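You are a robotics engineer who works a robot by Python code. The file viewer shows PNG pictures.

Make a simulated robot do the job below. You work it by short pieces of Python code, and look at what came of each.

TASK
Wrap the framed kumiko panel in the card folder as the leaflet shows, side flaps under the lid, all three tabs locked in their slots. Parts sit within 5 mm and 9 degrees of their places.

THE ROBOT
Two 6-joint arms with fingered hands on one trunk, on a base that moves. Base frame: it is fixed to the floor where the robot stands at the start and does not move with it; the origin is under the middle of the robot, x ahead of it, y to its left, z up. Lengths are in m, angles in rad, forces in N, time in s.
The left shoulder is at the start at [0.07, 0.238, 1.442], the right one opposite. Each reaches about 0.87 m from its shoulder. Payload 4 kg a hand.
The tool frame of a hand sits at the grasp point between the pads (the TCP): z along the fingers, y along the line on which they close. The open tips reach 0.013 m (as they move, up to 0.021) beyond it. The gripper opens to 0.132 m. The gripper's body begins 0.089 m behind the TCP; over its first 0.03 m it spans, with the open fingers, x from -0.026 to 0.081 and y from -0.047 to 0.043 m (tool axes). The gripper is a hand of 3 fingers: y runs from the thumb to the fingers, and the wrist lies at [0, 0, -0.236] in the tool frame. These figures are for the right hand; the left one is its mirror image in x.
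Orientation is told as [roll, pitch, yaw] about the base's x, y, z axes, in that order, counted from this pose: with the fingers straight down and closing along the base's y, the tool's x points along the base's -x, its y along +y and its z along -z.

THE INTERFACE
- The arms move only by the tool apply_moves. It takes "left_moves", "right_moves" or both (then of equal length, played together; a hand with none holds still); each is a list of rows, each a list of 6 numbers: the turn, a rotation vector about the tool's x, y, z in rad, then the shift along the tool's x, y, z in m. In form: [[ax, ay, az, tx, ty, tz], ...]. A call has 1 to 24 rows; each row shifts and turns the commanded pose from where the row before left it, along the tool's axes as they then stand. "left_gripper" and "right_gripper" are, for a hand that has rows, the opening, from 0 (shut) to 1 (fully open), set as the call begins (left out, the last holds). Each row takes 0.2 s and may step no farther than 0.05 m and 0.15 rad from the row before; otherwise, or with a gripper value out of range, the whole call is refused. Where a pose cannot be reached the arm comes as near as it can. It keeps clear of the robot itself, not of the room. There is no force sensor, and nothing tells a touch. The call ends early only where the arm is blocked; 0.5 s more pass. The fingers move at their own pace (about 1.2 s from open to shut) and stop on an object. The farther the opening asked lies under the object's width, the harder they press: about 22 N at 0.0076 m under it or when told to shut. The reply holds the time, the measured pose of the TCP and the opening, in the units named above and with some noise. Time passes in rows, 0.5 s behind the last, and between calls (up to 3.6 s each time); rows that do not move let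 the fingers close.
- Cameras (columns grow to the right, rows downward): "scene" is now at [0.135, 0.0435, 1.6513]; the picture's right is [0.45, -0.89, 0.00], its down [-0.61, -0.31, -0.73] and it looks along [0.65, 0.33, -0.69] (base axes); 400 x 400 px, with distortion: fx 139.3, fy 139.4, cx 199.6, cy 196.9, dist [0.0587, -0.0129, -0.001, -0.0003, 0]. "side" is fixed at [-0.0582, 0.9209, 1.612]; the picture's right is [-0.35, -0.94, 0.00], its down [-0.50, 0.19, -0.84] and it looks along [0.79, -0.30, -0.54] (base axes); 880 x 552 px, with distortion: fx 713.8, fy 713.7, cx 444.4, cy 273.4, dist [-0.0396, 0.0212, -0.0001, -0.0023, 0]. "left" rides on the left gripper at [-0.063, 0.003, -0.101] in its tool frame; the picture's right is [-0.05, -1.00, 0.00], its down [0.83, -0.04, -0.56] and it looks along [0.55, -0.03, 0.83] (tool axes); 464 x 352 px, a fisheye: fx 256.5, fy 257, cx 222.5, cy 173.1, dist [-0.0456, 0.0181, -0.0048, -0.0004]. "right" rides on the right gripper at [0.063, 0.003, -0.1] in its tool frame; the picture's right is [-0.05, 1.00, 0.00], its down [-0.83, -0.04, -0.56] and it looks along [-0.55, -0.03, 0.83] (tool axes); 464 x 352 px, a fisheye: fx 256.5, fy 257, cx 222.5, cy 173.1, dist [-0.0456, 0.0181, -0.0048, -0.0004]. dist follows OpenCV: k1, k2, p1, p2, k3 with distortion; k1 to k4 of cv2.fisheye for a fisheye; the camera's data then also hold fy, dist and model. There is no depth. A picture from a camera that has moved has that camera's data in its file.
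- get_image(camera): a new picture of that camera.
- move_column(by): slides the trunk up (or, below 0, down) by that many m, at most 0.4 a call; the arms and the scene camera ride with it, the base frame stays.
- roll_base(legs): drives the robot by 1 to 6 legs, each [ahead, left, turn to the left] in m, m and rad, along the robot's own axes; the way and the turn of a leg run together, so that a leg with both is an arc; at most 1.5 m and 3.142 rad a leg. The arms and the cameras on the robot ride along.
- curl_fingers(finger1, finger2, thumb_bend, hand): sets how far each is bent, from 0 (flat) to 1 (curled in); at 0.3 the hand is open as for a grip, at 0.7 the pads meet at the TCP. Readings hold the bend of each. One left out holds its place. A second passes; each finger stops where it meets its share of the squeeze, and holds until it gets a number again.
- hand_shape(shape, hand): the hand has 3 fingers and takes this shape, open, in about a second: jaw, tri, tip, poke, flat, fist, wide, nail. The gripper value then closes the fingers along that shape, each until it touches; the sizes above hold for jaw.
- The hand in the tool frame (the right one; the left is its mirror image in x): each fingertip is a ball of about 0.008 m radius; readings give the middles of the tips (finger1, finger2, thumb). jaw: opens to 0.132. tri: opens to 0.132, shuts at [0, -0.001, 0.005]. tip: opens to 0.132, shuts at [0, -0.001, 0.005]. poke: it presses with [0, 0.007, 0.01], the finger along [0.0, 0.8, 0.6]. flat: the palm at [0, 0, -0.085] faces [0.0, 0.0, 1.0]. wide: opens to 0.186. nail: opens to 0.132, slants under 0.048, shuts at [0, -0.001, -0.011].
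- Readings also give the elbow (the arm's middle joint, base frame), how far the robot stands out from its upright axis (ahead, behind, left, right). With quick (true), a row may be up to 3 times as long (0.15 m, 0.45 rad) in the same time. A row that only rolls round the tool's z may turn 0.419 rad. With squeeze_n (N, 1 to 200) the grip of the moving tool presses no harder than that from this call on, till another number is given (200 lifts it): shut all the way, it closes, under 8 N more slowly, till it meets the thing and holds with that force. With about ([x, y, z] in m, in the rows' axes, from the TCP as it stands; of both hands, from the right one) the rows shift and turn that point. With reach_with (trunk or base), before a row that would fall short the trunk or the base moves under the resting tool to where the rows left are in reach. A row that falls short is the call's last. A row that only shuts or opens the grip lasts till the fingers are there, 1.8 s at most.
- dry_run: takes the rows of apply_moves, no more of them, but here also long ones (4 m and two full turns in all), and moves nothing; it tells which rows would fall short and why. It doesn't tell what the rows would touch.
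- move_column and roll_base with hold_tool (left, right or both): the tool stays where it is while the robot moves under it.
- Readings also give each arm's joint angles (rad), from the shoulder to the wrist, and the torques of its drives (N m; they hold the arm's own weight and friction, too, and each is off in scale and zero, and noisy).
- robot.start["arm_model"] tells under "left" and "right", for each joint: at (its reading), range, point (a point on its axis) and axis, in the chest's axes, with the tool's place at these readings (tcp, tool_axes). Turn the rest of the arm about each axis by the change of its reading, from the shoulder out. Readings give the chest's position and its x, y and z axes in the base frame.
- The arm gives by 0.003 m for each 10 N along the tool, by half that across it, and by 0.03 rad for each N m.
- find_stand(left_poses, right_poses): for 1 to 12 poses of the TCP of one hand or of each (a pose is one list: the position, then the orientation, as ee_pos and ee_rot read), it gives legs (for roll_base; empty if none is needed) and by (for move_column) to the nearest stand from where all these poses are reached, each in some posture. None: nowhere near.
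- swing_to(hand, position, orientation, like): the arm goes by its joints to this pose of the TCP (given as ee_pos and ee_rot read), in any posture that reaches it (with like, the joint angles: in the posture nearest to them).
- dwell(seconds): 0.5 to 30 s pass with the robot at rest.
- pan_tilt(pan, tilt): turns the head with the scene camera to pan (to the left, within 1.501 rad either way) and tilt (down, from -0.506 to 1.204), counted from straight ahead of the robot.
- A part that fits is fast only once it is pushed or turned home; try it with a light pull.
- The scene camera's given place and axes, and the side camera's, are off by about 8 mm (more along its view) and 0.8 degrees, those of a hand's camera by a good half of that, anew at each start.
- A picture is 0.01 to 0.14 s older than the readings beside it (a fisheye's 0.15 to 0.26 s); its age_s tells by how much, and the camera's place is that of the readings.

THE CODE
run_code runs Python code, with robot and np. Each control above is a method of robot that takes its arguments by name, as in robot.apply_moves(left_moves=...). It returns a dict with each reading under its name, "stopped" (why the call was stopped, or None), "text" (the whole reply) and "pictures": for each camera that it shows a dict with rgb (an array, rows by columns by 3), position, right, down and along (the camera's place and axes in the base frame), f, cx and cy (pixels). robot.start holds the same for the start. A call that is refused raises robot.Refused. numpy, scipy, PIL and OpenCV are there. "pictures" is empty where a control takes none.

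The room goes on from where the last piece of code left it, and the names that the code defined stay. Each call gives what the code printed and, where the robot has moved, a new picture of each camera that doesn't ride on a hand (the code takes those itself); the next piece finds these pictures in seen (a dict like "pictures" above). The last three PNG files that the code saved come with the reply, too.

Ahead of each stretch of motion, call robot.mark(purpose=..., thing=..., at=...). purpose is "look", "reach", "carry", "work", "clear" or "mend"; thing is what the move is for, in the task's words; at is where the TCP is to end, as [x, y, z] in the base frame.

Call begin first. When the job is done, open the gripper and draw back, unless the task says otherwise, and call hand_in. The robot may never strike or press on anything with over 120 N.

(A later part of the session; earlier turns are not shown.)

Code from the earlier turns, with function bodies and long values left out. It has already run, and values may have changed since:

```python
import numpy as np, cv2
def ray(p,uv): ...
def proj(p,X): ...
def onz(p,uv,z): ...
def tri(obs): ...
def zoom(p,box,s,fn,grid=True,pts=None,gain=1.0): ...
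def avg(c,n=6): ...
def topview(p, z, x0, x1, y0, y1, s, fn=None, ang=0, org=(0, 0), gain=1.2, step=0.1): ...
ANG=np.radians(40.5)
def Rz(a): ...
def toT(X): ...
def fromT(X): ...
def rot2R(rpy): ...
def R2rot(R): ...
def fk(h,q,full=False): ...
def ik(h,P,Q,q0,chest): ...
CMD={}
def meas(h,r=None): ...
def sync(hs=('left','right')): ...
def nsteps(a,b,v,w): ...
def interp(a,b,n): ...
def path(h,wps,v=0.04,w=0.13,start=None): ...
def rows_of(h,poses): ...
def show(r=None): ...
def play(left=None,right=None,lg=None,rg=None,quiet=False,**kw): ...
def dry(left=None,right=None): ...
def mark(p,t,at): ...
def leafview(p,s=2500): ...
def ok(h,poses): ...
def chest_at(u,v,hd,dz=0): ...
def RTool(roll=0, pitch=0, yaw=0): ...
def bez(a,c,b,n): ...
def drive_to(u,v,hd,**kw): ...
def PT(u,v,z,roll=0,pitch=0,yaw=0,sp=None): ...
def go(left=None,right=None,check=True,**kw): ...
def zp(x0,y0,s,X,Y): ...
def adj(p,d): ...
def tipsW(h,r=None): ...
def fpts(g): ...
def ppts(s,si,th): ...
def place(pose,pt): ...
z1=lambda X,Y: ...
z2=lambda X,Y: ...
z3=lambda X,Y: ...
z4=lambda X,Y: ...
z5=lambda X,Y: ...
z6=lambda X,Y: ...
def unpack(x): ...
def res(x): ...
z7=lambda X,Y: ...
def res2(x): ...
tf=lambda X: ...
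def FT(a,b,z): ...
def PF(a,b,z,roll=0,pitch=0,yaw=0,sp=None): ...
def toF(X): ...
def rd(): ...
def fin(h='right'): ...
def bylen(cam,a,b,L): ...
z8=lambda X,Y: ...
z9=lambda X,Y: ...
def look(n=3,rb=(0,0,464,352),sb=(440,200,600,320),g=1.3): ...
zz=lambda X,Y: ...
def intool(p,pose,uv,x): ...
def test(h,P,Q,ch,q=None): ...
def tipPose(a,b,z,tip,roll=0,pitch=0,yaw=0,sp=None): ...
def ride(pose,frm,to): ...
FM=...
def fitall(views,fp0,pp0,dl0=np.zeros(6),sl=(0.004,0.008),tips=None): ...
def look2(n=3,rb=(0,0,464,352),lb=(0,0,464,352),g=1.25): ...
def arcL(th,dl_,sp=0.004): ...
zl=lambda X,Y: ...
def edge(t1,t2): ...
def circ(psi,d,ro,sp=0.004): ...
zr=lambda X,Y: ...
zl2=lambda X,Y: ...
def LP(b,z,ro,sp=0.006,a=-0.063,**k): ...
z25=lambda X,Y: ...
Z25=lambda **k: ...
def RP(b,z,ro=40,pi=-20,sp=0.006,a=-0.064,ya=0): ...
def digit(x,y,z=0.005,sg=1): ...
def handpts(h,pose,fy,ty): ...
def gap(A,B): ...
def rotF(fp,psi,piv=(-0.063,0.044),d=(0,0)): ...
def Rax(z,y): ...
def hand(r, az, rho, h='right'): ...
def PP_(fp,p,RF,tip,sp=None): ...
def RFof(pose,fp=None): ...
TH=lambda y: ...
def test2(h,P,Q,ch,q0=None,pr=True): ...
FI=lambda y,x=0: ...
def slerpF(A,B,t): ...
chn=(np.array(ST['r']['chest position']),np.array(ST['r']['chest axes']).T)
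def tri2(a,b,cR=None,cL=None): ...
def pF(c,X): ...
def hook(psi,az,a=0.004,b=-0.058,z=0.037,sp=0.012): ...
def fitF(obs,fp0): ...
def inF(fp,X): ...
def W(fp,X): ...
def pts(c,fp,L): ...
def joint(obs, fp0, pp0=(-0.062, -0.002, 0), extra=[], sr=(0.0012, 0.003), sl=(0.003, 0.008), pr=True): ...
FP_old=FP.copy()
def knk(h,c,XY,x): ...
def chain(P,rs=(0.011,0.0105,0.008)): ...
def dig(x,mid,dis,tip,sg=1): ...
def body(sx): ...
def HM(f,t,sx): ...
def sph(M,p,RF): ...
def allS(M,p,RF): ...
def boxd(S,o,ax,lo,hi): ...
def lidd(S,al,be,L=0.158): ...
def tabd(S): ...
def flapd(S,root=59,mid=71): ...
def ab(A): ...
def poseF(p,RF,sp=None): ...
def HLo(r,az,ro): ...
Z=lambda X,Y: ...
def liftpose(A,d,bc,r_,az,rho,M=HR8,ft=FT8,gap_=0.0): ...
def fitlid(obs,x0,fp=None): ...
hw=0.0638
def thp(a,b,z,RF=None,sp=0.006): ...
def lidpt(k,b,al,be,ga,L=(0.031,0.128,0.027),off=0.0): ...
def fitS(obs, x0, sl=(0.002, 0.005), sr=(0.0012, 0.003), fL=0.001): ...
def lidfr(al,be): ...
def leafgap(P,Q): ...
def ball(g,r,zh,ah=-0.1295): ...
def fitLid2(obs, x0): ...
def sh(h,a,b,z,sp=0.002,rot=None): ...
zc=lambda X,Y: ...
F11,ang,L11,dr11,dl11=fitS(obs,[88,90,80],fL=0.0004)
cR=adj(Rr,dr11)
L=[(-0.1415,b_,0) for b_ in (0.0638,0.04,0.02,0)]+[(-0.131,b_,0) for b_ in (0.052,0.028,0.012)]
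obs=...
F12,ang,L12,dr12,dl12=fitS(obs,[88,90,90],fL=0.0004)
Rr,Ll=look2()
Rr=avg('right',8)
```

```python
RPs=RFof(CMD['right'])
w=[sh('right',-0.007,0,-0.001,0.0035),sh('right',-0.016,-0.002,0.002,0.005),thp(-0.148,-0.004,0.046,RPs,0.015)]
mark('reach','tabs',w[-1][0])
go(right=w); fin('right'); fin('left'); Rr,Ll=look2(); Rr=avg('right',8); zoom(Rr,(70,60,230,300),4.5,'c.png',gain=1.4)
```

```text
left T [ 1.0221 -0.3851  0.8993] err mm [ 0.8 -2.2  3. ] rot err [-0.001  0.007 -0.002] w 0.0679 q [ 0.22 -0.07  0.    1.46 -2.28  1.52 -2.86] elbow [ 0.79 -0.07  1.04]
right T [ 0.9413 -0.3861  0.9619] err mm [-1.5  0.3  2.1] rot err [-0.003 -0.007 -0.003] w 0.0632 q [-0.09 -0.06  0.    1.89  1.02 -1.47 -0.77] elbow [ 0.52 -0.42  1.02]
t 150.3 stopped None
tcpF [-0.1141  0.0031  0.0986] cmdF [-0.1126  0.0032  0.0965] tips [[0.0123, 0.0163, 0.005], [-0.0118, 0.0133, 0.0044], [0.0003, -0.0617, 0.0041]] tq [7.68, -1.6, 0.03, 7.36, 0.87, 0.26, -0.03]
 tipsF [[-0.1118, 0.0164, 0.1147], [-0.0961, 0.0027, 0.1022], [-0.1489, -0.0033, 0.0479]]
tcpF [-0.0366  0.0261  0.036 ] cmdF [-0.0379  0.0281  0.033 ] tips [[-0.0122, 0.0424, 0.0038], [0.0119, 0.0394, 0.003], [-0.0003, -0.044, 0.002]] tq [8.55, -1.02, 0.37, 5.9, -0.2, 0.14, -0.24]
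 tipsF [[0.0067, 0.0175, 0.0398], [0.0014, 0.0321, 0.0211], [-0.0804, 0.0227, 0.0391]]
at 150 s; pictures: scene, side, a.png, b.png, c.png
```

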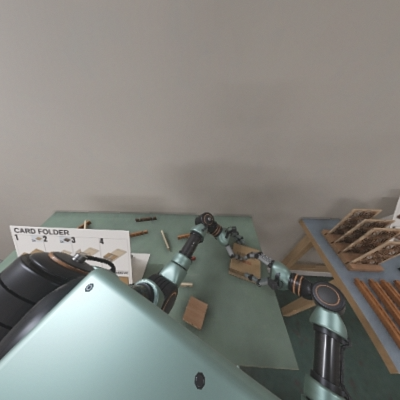

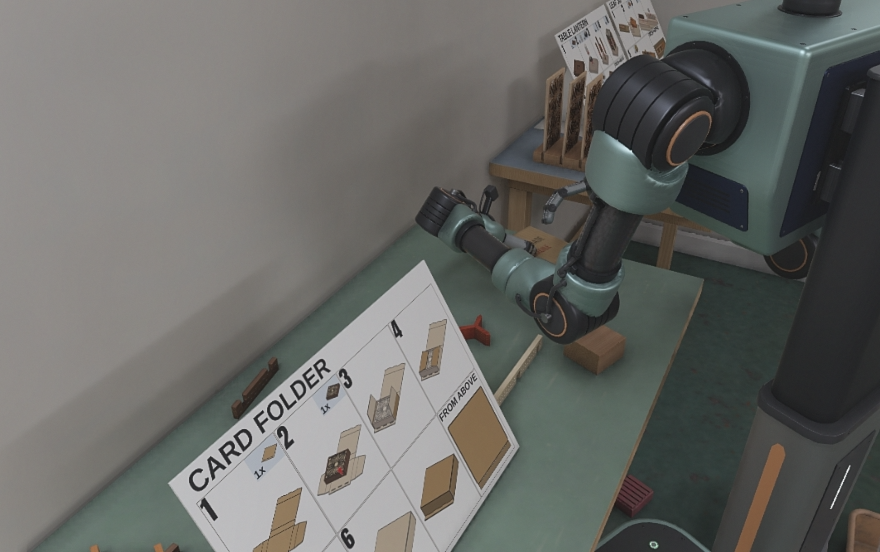

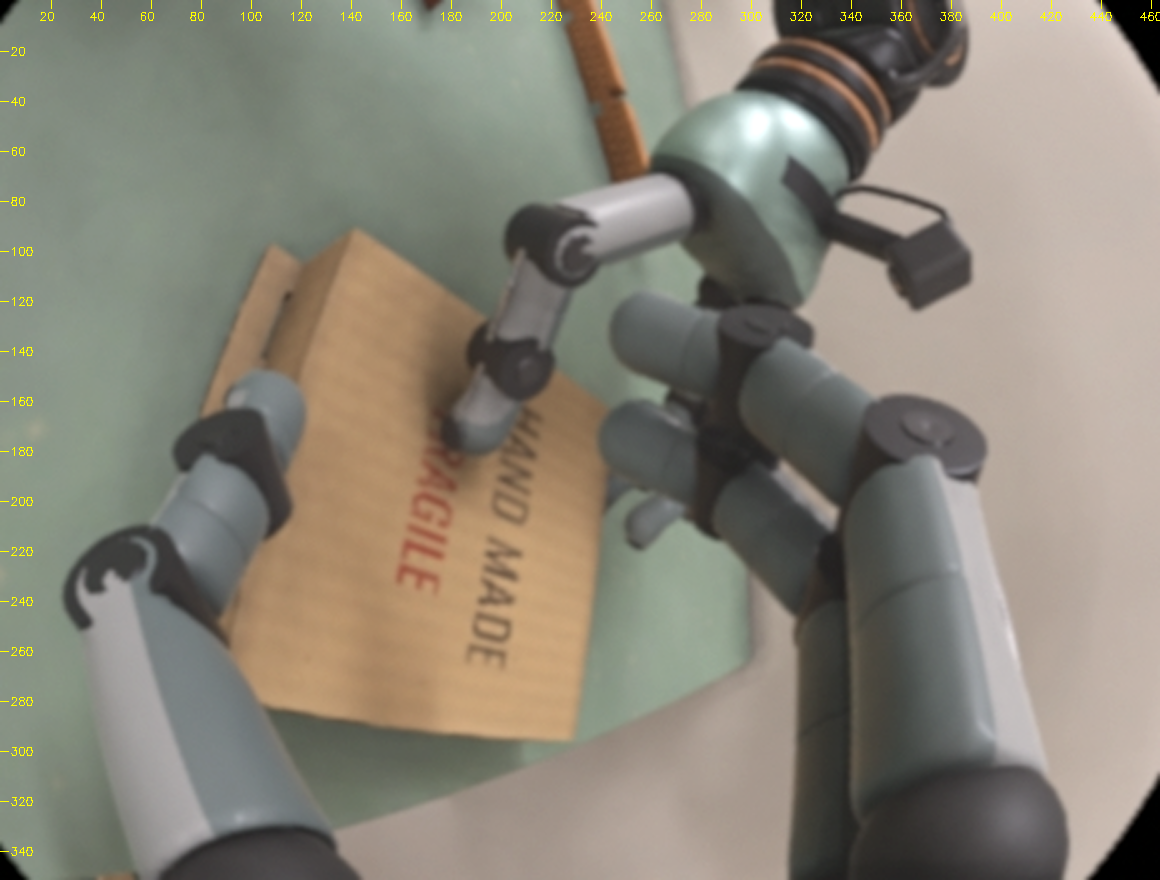

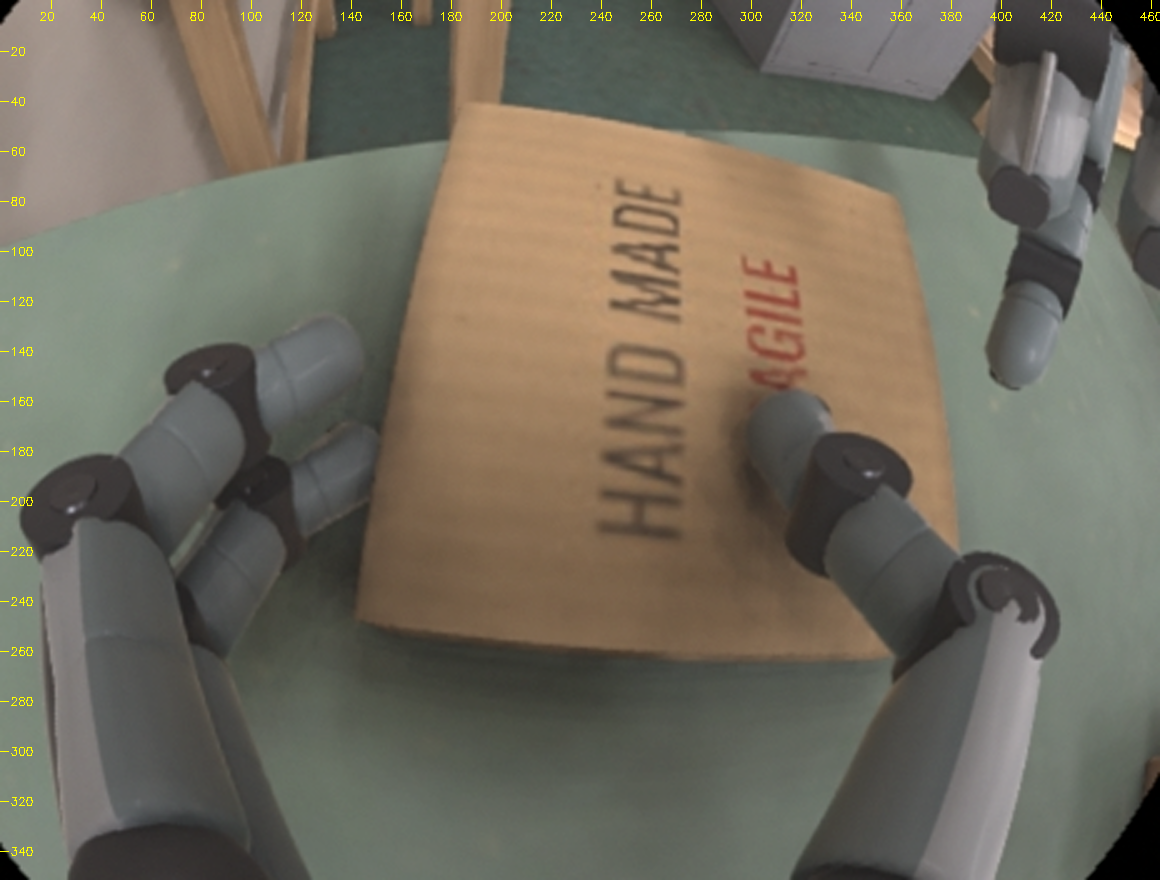

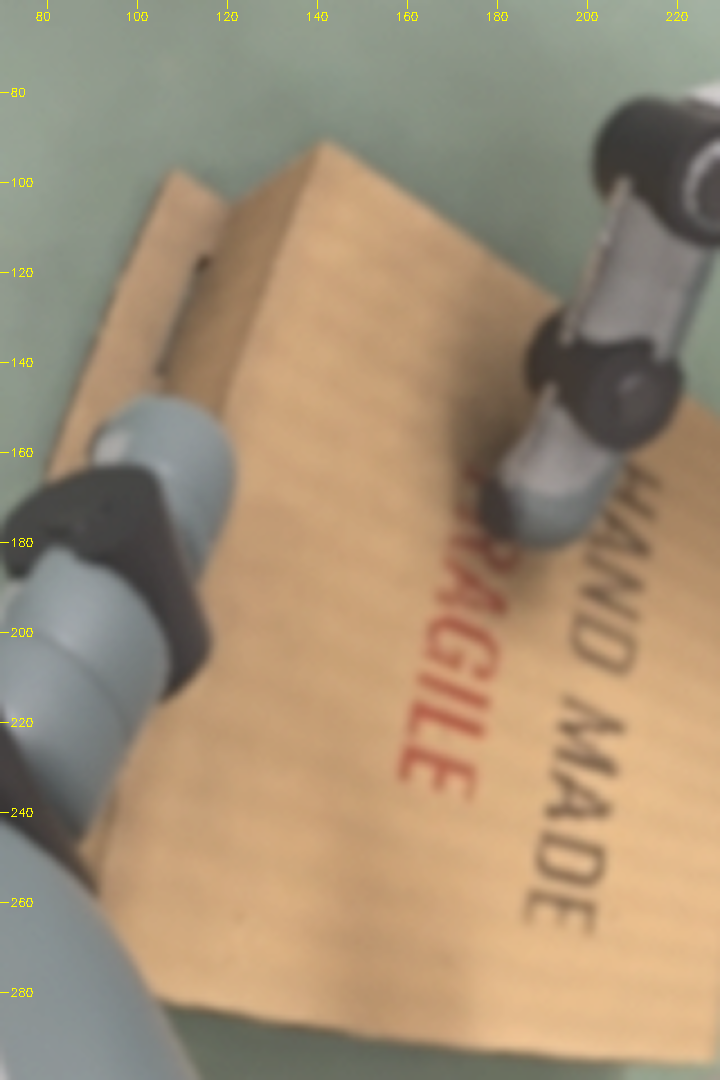

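```python
Ll=avg('left',4); zd=lambda X,Y:np.array(zp(70,60,4.5,X,Y))
obs=[('left',Ll,(1,hw),Z(356,619)),('left',Ll,(1,-hw),Z(463,102)),('left',Ll,(2,-hw),Z(896,196)),('right',Rr,(3,hw),zd(230,203)),('right',Rr,(2,hw),zd(326,139)),('right',Rr,(1,-hw),Z(574,741)),('right',Rr,FM['lipL'],zd(174,167))]
F13,ang,L13,dr13,dl13=fitS(obs,[90,90,90],fL=0.0004); print('hinge',lidpt(2,0,*ang,L=L13),'end',lidpt(3,0,*ang,L=L13),'wall abs',ang.sum()-180)
FP=F13.copy(); RPs=RFof(CMD['right']); fin('right')
w=[thp(-0.128,-0.004,0.047,RPs,0.012),thp(-0.121,-0.004,0.039,RPs,0.006),thp(-0.121,-0.004,0.029,RPs,0.0034)]
mark('work','tabs',w[-1][0])
go(right=w); fin('right'); fin('left'); Rr,Ll=look2(); Rr=avg('right',8); zoom(Rr,(60,55,190,185),8,'c.png',gain=1.4)
```

```text
F [ 1.042  -0.4208  0.8633 -0.2797] angles [88.8 91.1 89.5] L [0.0294 0.1278 0.0287] res [[0.1, -0.6], [-1.1, 0.6], [1.2, 0.3], [-0.0, 0.0], [-0.5, 0.1], [0.4, -0.1], [0.1, -0.1]]
dr+ [-0.0002 -0.0002 -0.0002  0.0004 -0.0002 -0.0009] dl+ [-0.0012 -0.      0.0006 -0.0009  0.0015  0.0009]
hinge [-0.1271925   0.          0.02830538] end [-0.12747875  0.         -0.00038662] wall abs 89.42840182092334
tcpF [-0.1064  0.0056  0.0986] cmdF [-0.1049  0.0057  0.0965] tips [[0.0123, 0.0163, 0.005], [-0.0118, 0.0133, 0.0044], [0.0003, -0.0617, 0.0041]] tq [7.68, -1.6, 0.03, 7.36, 0.87, 0.26, -0.03]
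 tipsF [[-0.1041, 0.0189, 0.1147], [-0.0884, 0.0052, 0.1022], [-0.1412, -0.001, 0.0479]]
left T [ 1.0217 -0.3863  0.9006] err mm [ 0.4 -3.5  4.3] rot err [-0.     0.008 -0.004] w 0.0681 q [ 0.22 -0.07  0.    1.45 -2.28  1.52 -2.87] elbow [ 0.79 -0.07  1.04]
right T [ 0.9596 -0.3951  0.9507] err mm [-1.  -1.2  7.9] rot err [-0.001  0.003  0.003] w 0.0571 q [-0.02 -0.05  0.    1.79  1.03 -1.46 -0.79] elbow [ 0.54 -0.43  1.02]
t 152.2 stopped None
tcpF [-0.0862  0.002   0.0874] cmdF [-0.0856  0.0034  0.0795] tips [[0.0123, 0.0163, 0.005], [-0.0118, 0.0133, 0.0044], [-0.0006, -0.0552, 0.0049]] tq [6.99, -1.35, 0.09, 3.26, -1.27, 0.48, -0.23]
 tipsF [[-0.0839, 0.0154, 0.1035], [-0.0682, 0.0017, 0.0908], [-0.1168, -0.0035, 0.0415]]
tcpF [-0.029   0.0276  0.0373] cmdF [-0.0303  0.0308  0.033 ] tips [[-0.0122, 0.0424, 0.0038], [0.0119, 0.042, 0.0034], [-0.0001, -0.0416, 0.0022]] tq [10.89, -1.04, 0.32, 5.96, -0.12, -0.14, -0.27]
 tipsF [[0.0143, 0.0191, 0.041], [0.0115, 0.0335, 0.0218], [-0.0704, 0.0241, 0.0399]]
at 152 s; pictures: scene, side, a.png, b.png, c.png
```

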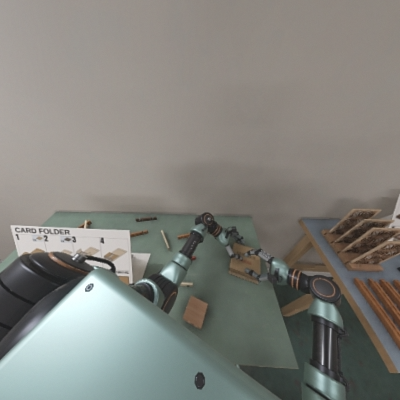

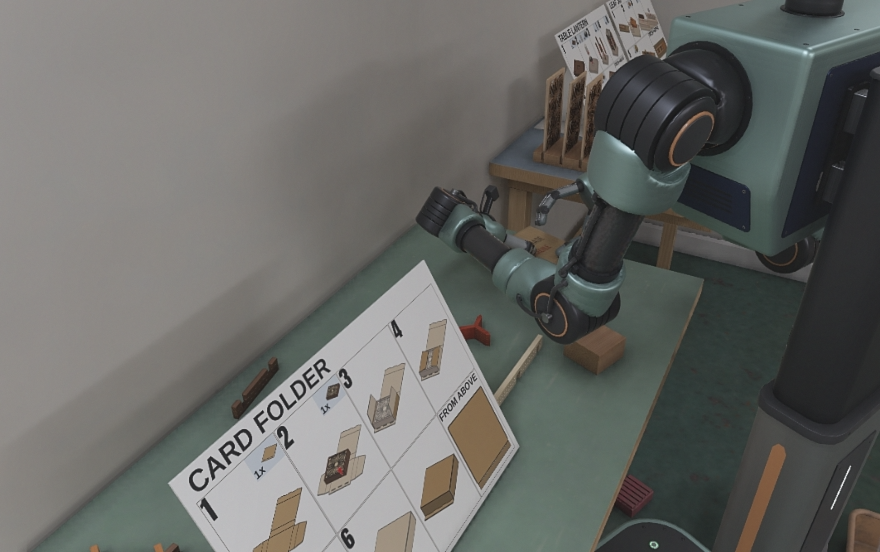

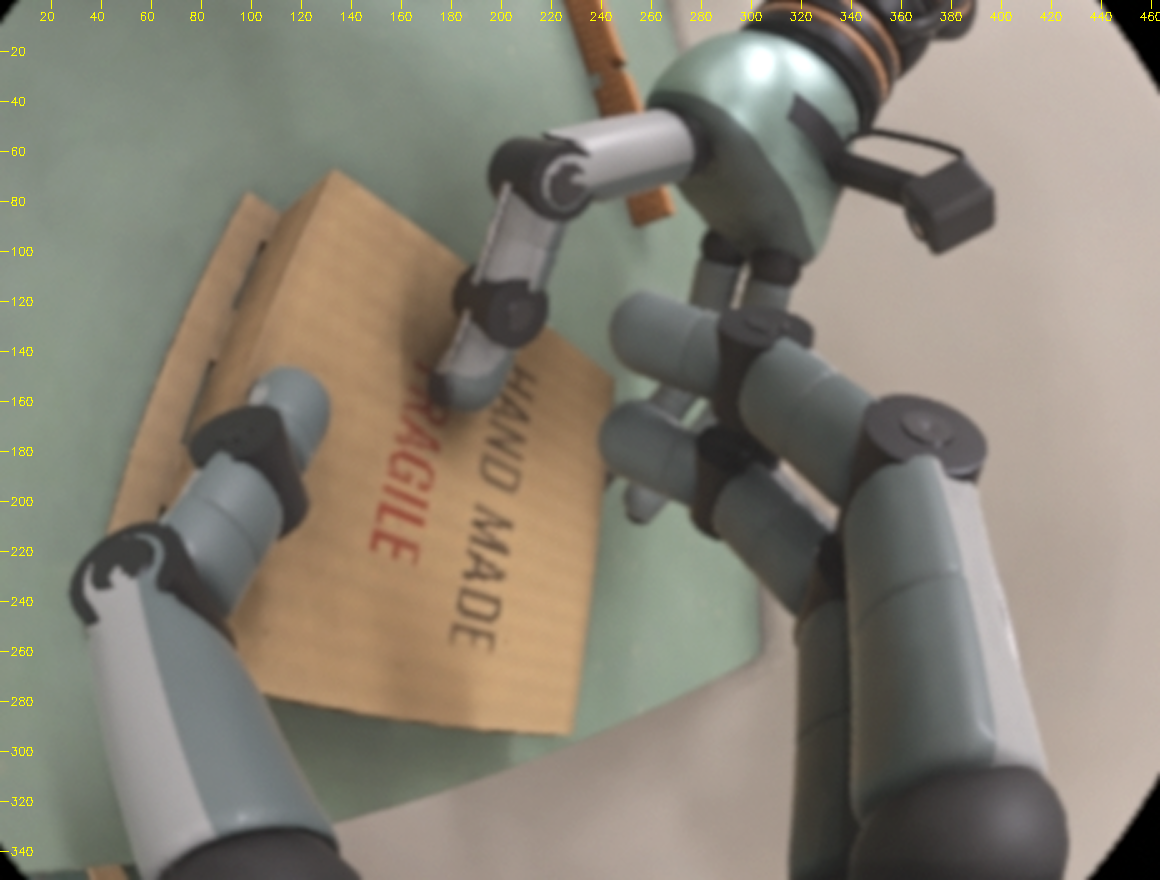

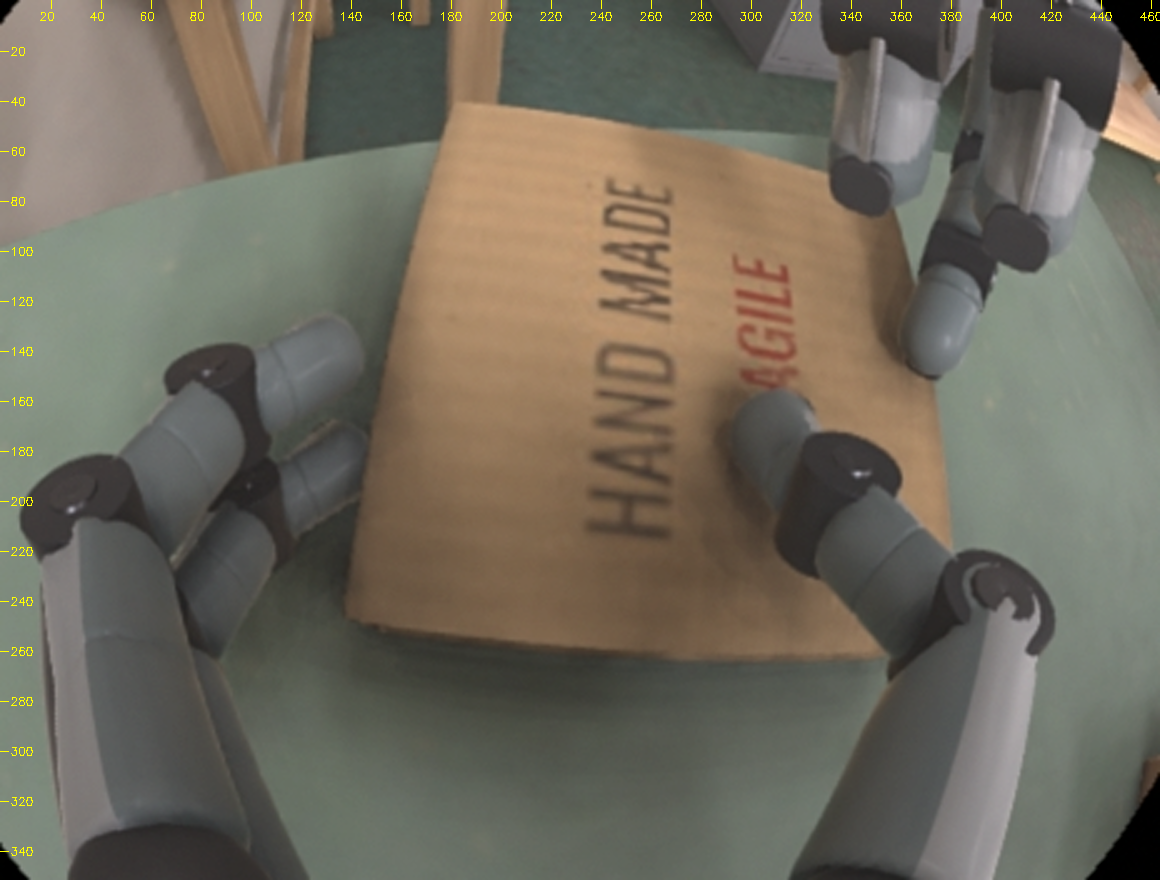

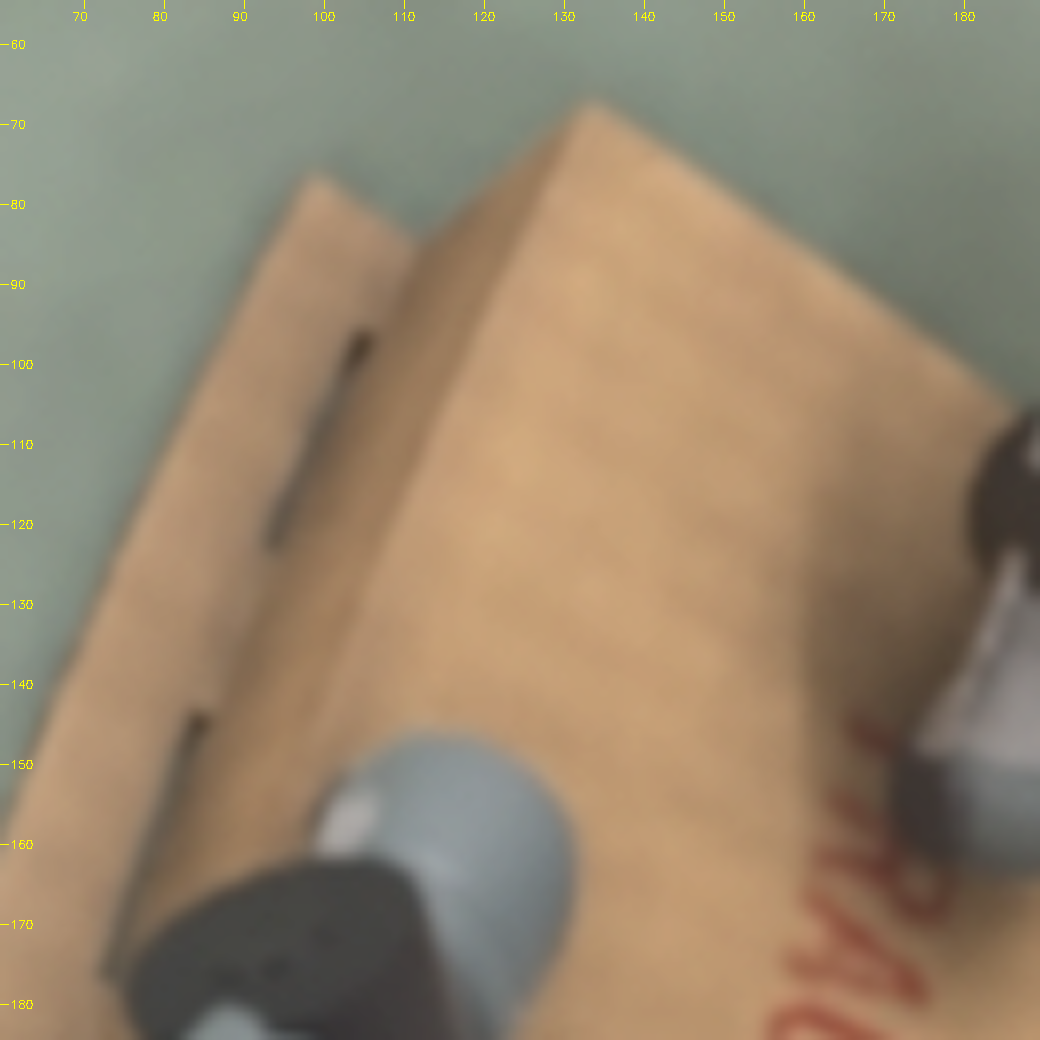

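```python
Rl=RFof(CMD['left']); pl=toF(CMD['left'][0])
RLo=HLo(58,-80,60)
wl=[poseF(pl+[0.004,0.0,0.012],Rl,0.006),poseF(pl+[0.0,0.03,0.035],slerpF(Rl,RLo,0.4),0.025),poseF(np.array([-0.06,0.085,0.075]),RLo,0.03)]
for p in wl: print(leafgap(*p[:2]))
wr=[CMD['right']+(1,),sh('right',0,0,0.012,0.004),sh('right',-0.002,0,0.024,0.006)]
mark('clear','card folder',wl[-1][0])
go(left=wl,right=wr); fin('right'); fin('left'); Rr,Ll=look2(); Rr=avg('right',8); zoom(Rr,(50,70,180,200),8,'c.png',gain=1.4)
```

```text
leaf 0.085 elbow [ 0.79 -0.07  1.04] j [ 0.23 -0.06  0.    1.46 -2.27  1.53 -2.85]
leaf 0.064 elbow [ 0.79 -0.03  1.03] j [ 0.16  0.02  0.    1.61 -2.17  1.51 -2.59]
leaf 0.054 elbow [0.75 0.01 1.02] j [-0.01  0.09  0.    1.81 -2.1   1.41 -2.24]
left T [ 1.0078 -0.3236  0.938 ] err mm [ 0.1 -1.  -0.3] rot err [-0.002 -0.002 -0.   ] w 0.068 q [-0.02  0.08  0.    1.82 -2.12  1.41 -2.24] elbow [0.75 0.01 1.02]
right T [ 0.9589 -0.3936  0.9692] err mm [ 0.3 -0.2  2.4] rot err [-0.002 -0.007 -0.003] w 0.0625 q [-0.03 -0.06  0.    1.85  1.03 -1.48 -0.75] elbow [ 0.54 -0.43  1.02]
t 154.4 stopped None
tcpF [-0.0873  0.0033  0.1059] cmdF [-0.0876  0.0034  0.1035] tips [[0.0123, 0.0163, 0.005], [-0.0118, 0.0133, 0.0044], [0.0002, -0.061, 0.004]] tq [9.55, -1.73, 0.1, 7.23, 0.76, 0.2, -0.02]
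 tipsF [[-0.0851, 0.0166, 0.122], [-0.0694, 0.0029, 0.1095], [-0.1217, -0.0032, 0.0558]]
tcpF [-0.0596  0.0841  0.0747] cmdF [-0.06   0.085  0.075] tips [[-0.0122, 0.0424, 0.0038], [0.0117, 0.0415, 0.0029], [0.0003, -0.0429, 0.0019]] tq [9.01, 0.13, 0.2, 8.53, 0.59, -0.22, -0.09]
 tipsF [[-0.0179, 0.0938, 0.0638], [-0.0324, 0.1029, 0.047], [-0.0942, 0.065, 0.0916]]
at 154 s; pictures: scene, side, a.png, b.png, c.png
```

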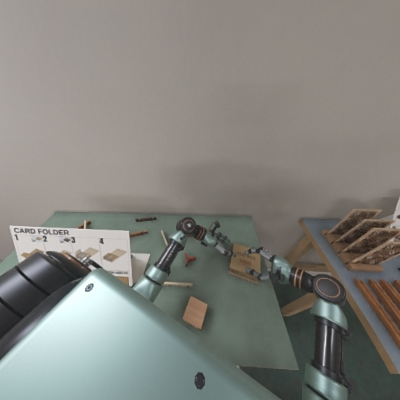

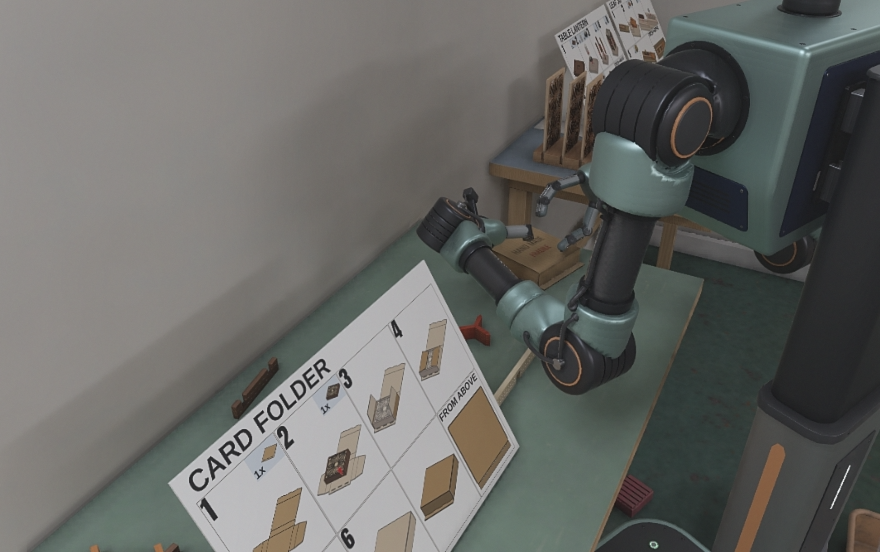

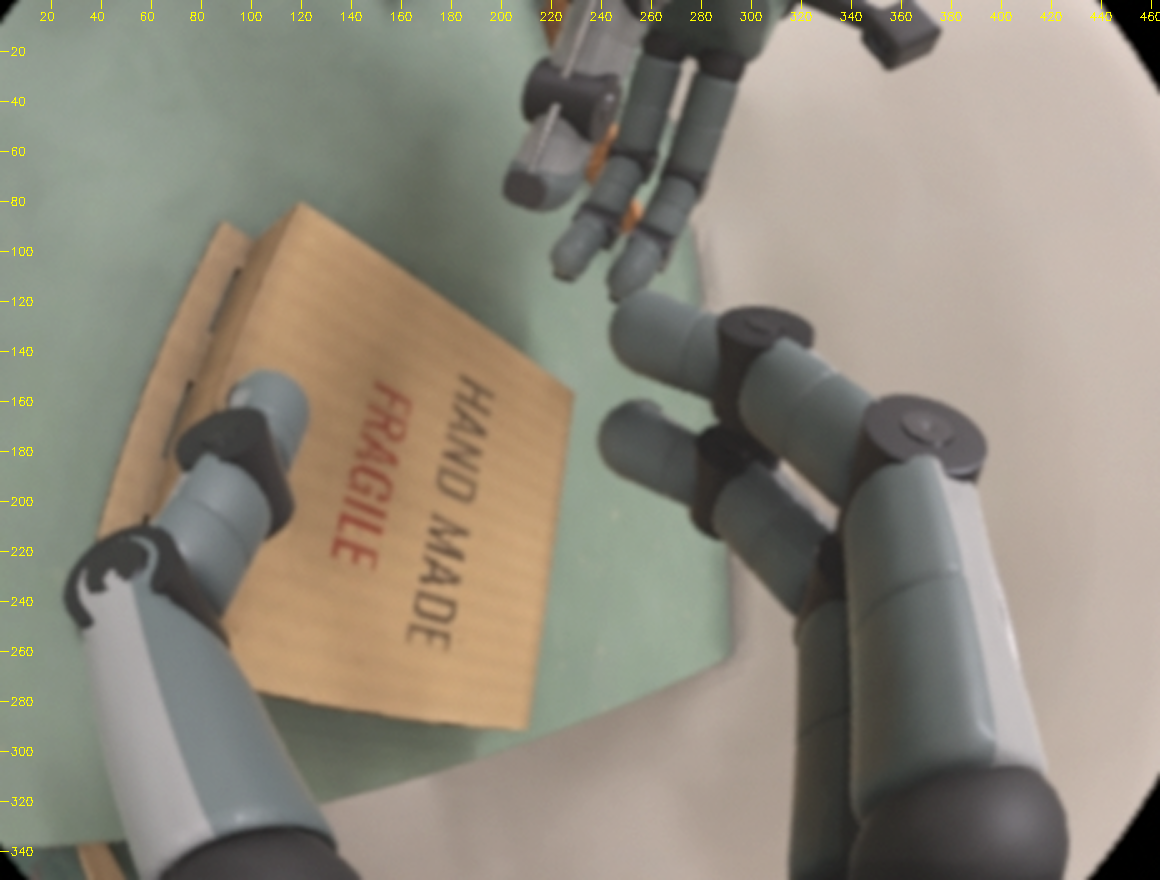

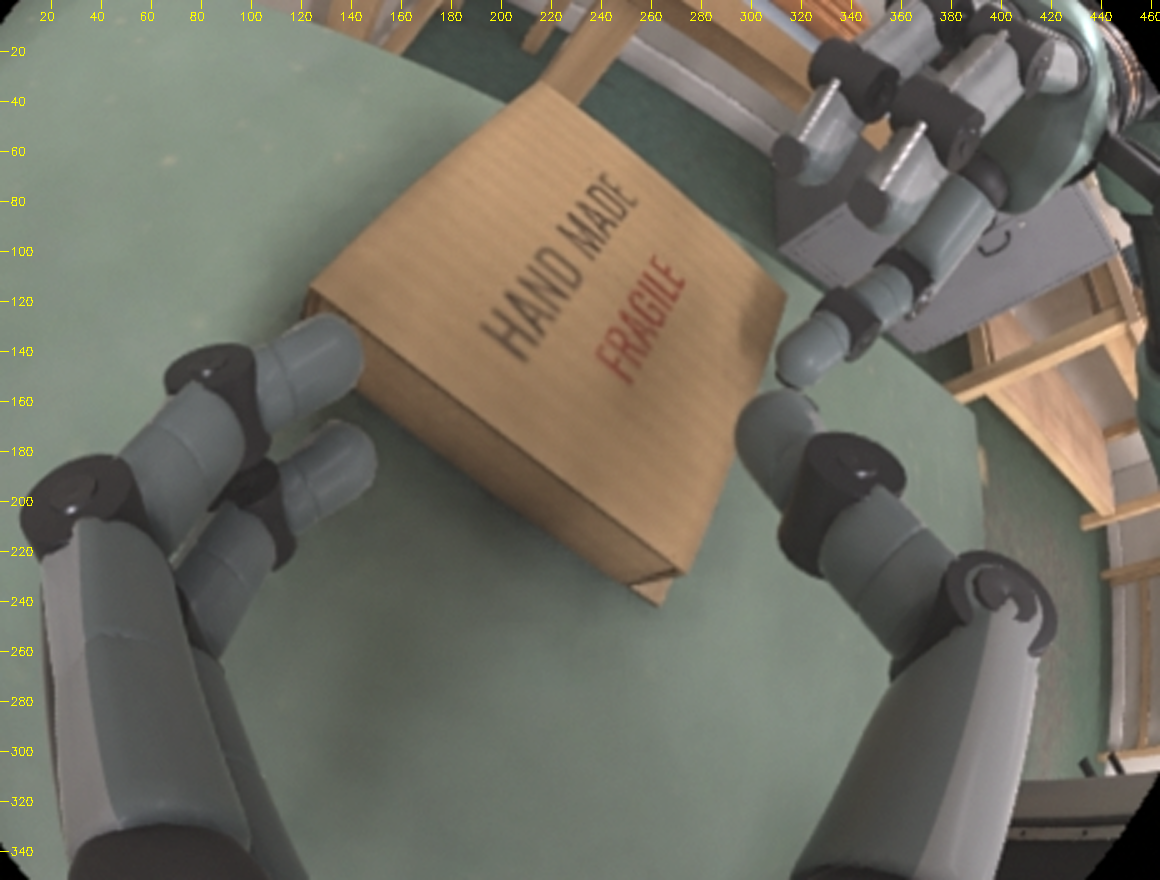

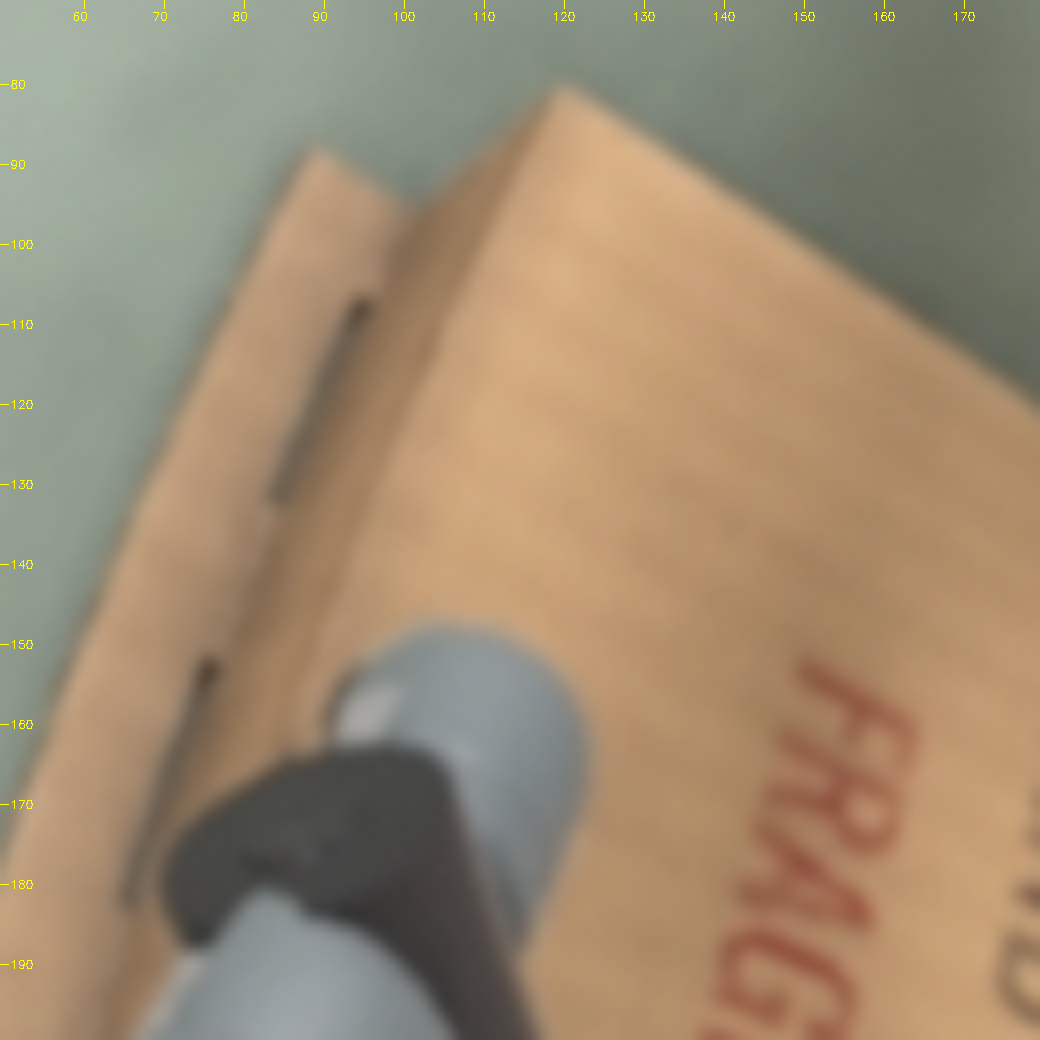

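```python
RO=hand(62,66,8)
wr=[poseF(np.array([-0.125,-0.085,0.112]),RO,0.025)]
test2('right',*wr[0][:2],chn)
mark('clear','card folder',wr[-1][0])
go(right=wr,rg=1.0); fin('right'); Rr=avg('right',10); Ll=avg('left',8)
zoom(Rr,(0,0,464,352),2.5,'a.png',gain=1.3); zoom(Ll,(110,100,290,255),6,'b.png',gain=1.7)
D=avg('side',8); zoom(D,(480,215,600,305),9,'c.png',gain=1.6)
```

```text
r [-0.1   0.3   0.    1.95  1.3  -1.37 -1.01] 0.0 elbT [ 0.47 -0.52  1.03] wrT [ 0.76 -0.63  1.09] wrR [ 0.377 -0.308 -0.253]
left T [ 1.0079 -0.3252  0.939 ] err mm [ 0.1 -2.6  0.7] rot err [-0.002 -0.003 -0.002] w 0.068 q [-0.02  0.08  0.    1.82 -2.12  1.41 -2.24] elbow [0.74 0.01 1.02]
right T [ 0.8988 -0.4705  0.9778] err mm [ 0.5 -2.4  2.5] rot err [ 0.001 -0.009  0.001] w 0.132 q [-0.11  0.32  0.    1.96  1.32 -1.36 -1.02] elbow [ 0.47 -0.53  1.03]
t 155.7 stopped None
tcpF [-0.1239 -0.0872  0.1145] cmdF [-0.125 -0.085  0.112] tips [[0.012, 0.0736, 0.0054], [-0.0113, 0.0739, 0.0054], [0.0002, -0.0742, 0.0037]] tq [7.38, 4.14, 0.05, 6.79, 0.77, 0.33, -0.04]
 tipsF [[-0.1098, -0.0504, 0.178], [-0.0892, -0.0611, 0.1756], [-0.1456, -0.1113, 0.0476]]
at 156 s; pictures: scene, side, a.png, b.png, c.png
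```

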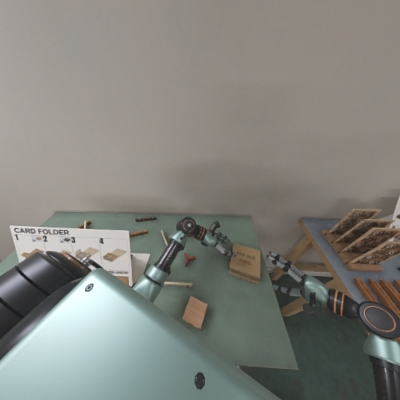

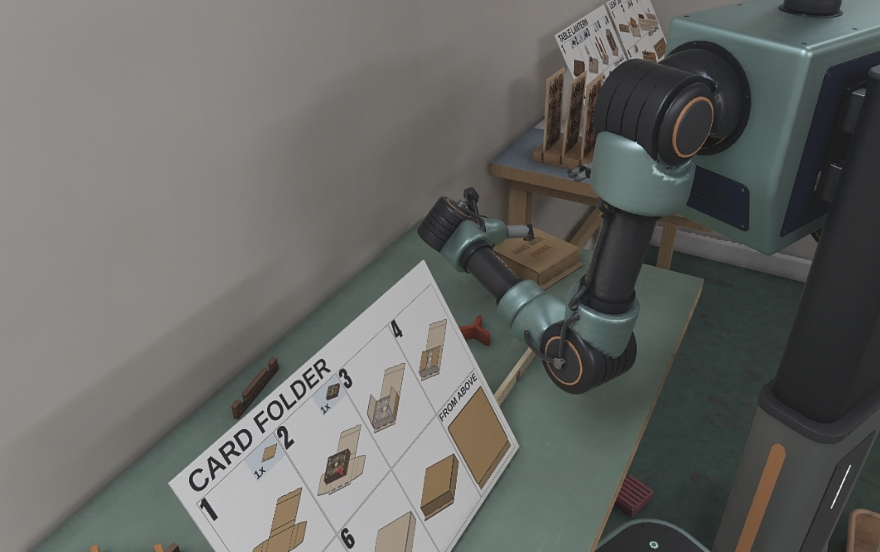

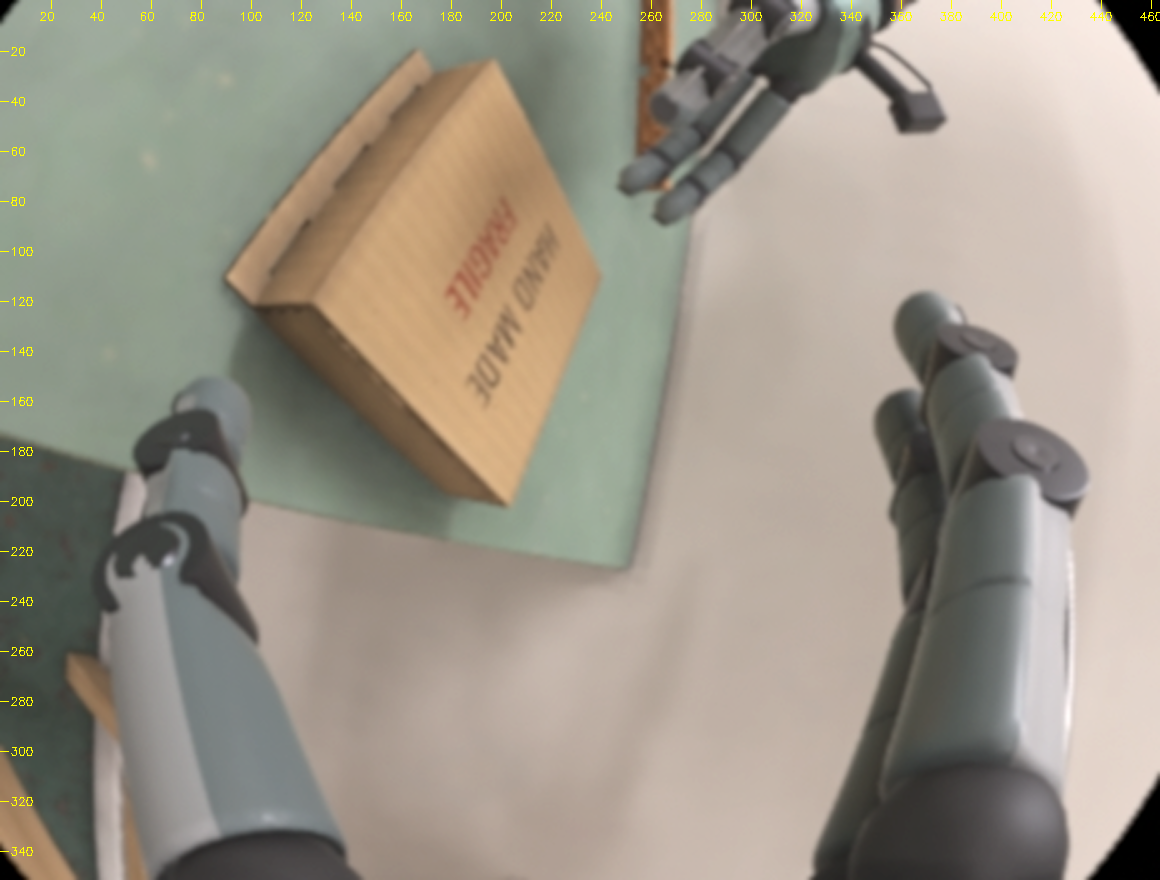

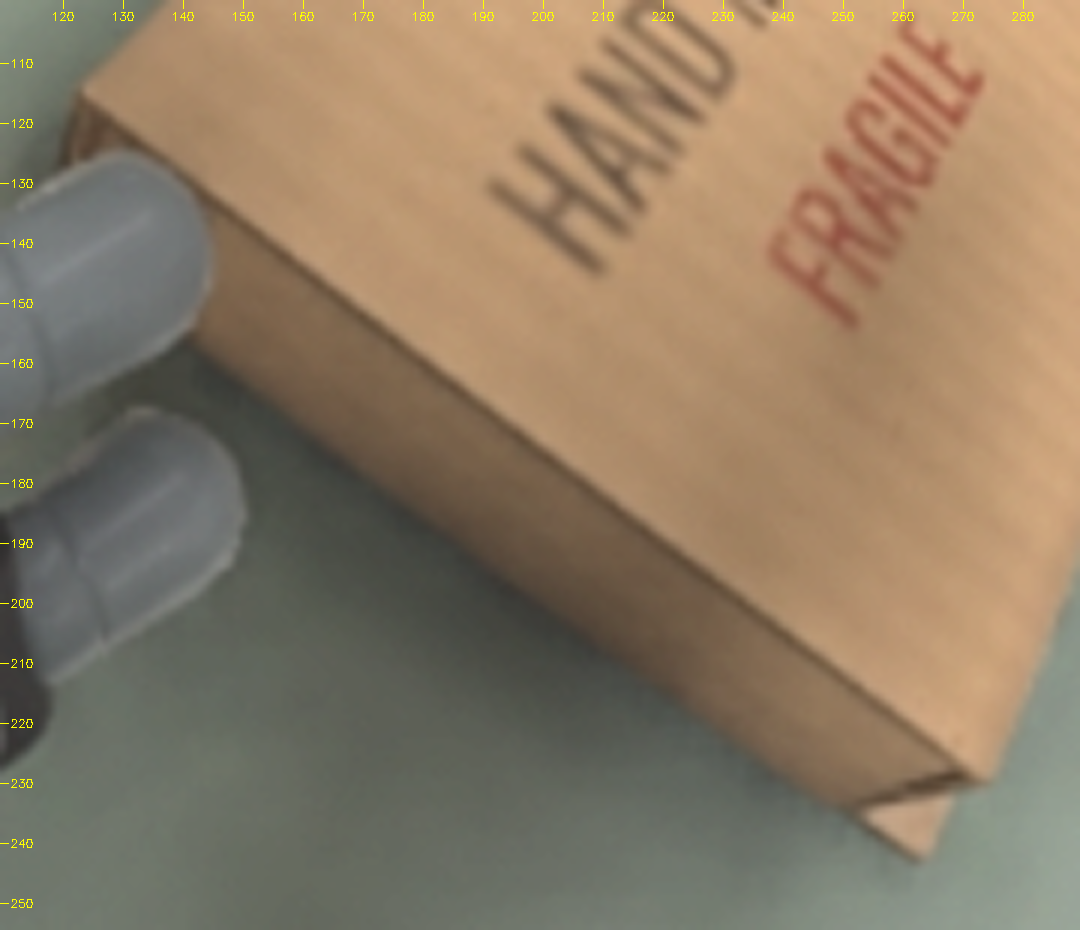

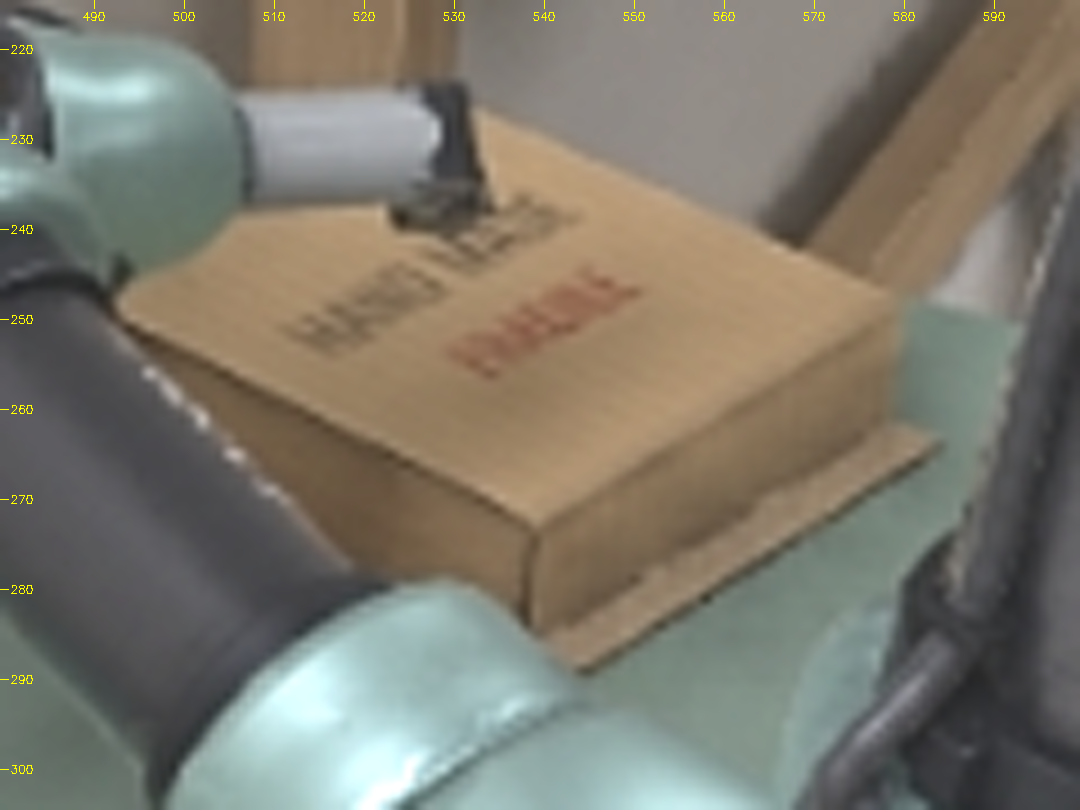

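```python
Rr=avg('right',12)
zoom(Rr,(80,10,210,135),8.5,'a.png',gain=1.45)
obs=[('left',Ll,(1,hw),Z(310,287)),('left',Ll,(1,-hw),Z(544,82)),('left',Ll,(2,-hw),Z(788,294)),('left',Ll,(2,hw),Z(687,573)),('left',Ll,FM['lipL'],Z(659,606)),
('right',Rr,(2,hw),Z(493,59)),('right',Rr,(2,-hw),Z(316,303)),('right',Rr,(1,-hw),Z(508,506)),('right',Rr,(1,hw),Z(602,277)),('right',Rr,FM['lipL'],Z(419,49)),('right',Rr,FM['lipR'],Z(225,275)),('right',Rr,(3,hw),Z(434,74)),('right',Rr,(3,-hw),Z(253,302))]
F14,ang,L14,dr14,dl14=fitS(obs,[90,90,90],fL=0.0004); print('hinge',lidpt(2,0,*ang,L=L14),'end',lidpt(3,0,*ang,L=L14),'wall abs',ang.sum()-180)
print('turn since placing',np.degrees(F14[3]-FP_old[3]),'centre moved',(F14[:3]+Rz(F14[3])@[-0.0636,0,0])-(FP_old[:3]+Rz(FP_old[3])@[-0.0636,0,0]))
print('corner v',[(F14[:3]+Rz(F14[3])@np.array(c)).round(3) for c in [(0,-0.0638,0),(-0.1415,-0.0638,0)]])
cR=adj(Rr,dr14); topview(cR,0.8633,-0.16,-0.09,-0.08,0.08,7000,'b.png',ang=ANG+F14[3],org=fromT(F14[:3])[:2],gain=1.5,step=0.02)
```

```text
F [ 1.0414 -0.4227  0.8633 -0.279 ] angles [87.1 92.7 88.8] L [0.0296 0.1278 0.0288] res [[-0.0, -0.5], [-2.5, 0.1], [0.2, 1.3], [0.1, -0.2], [1.3, -0.5], [0.8, 0.2], [-1.2, -0.4], [-0.6, 0.2], [-1.2, 0.5], [0.6, -0.8], [1.2, 0.3], [0.2, -1.0], [0.3, 0.5]]
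dr+ [ 0.0005 -0.0006 -0.0002  0.0009 -0.0003  0.0029] dl+ [ 0.0006 -0.0023 -0.0004 -0.0003 -0.0002 -0.0063]
hinge [-0.12633102  0.          0.02869614] end [-0.12700455  0.         -0.00009282] wall abs 88.65979695934897
turn since placing -18.207045019826076 centre moved [-0.02741981 -0.00758436  0.        ]
corner v [array([ 1.024, -0.484,  0.863]), array([ 0.888, -0.445,  0.863])]
at 156 s; pictures: a.png, b.png
```

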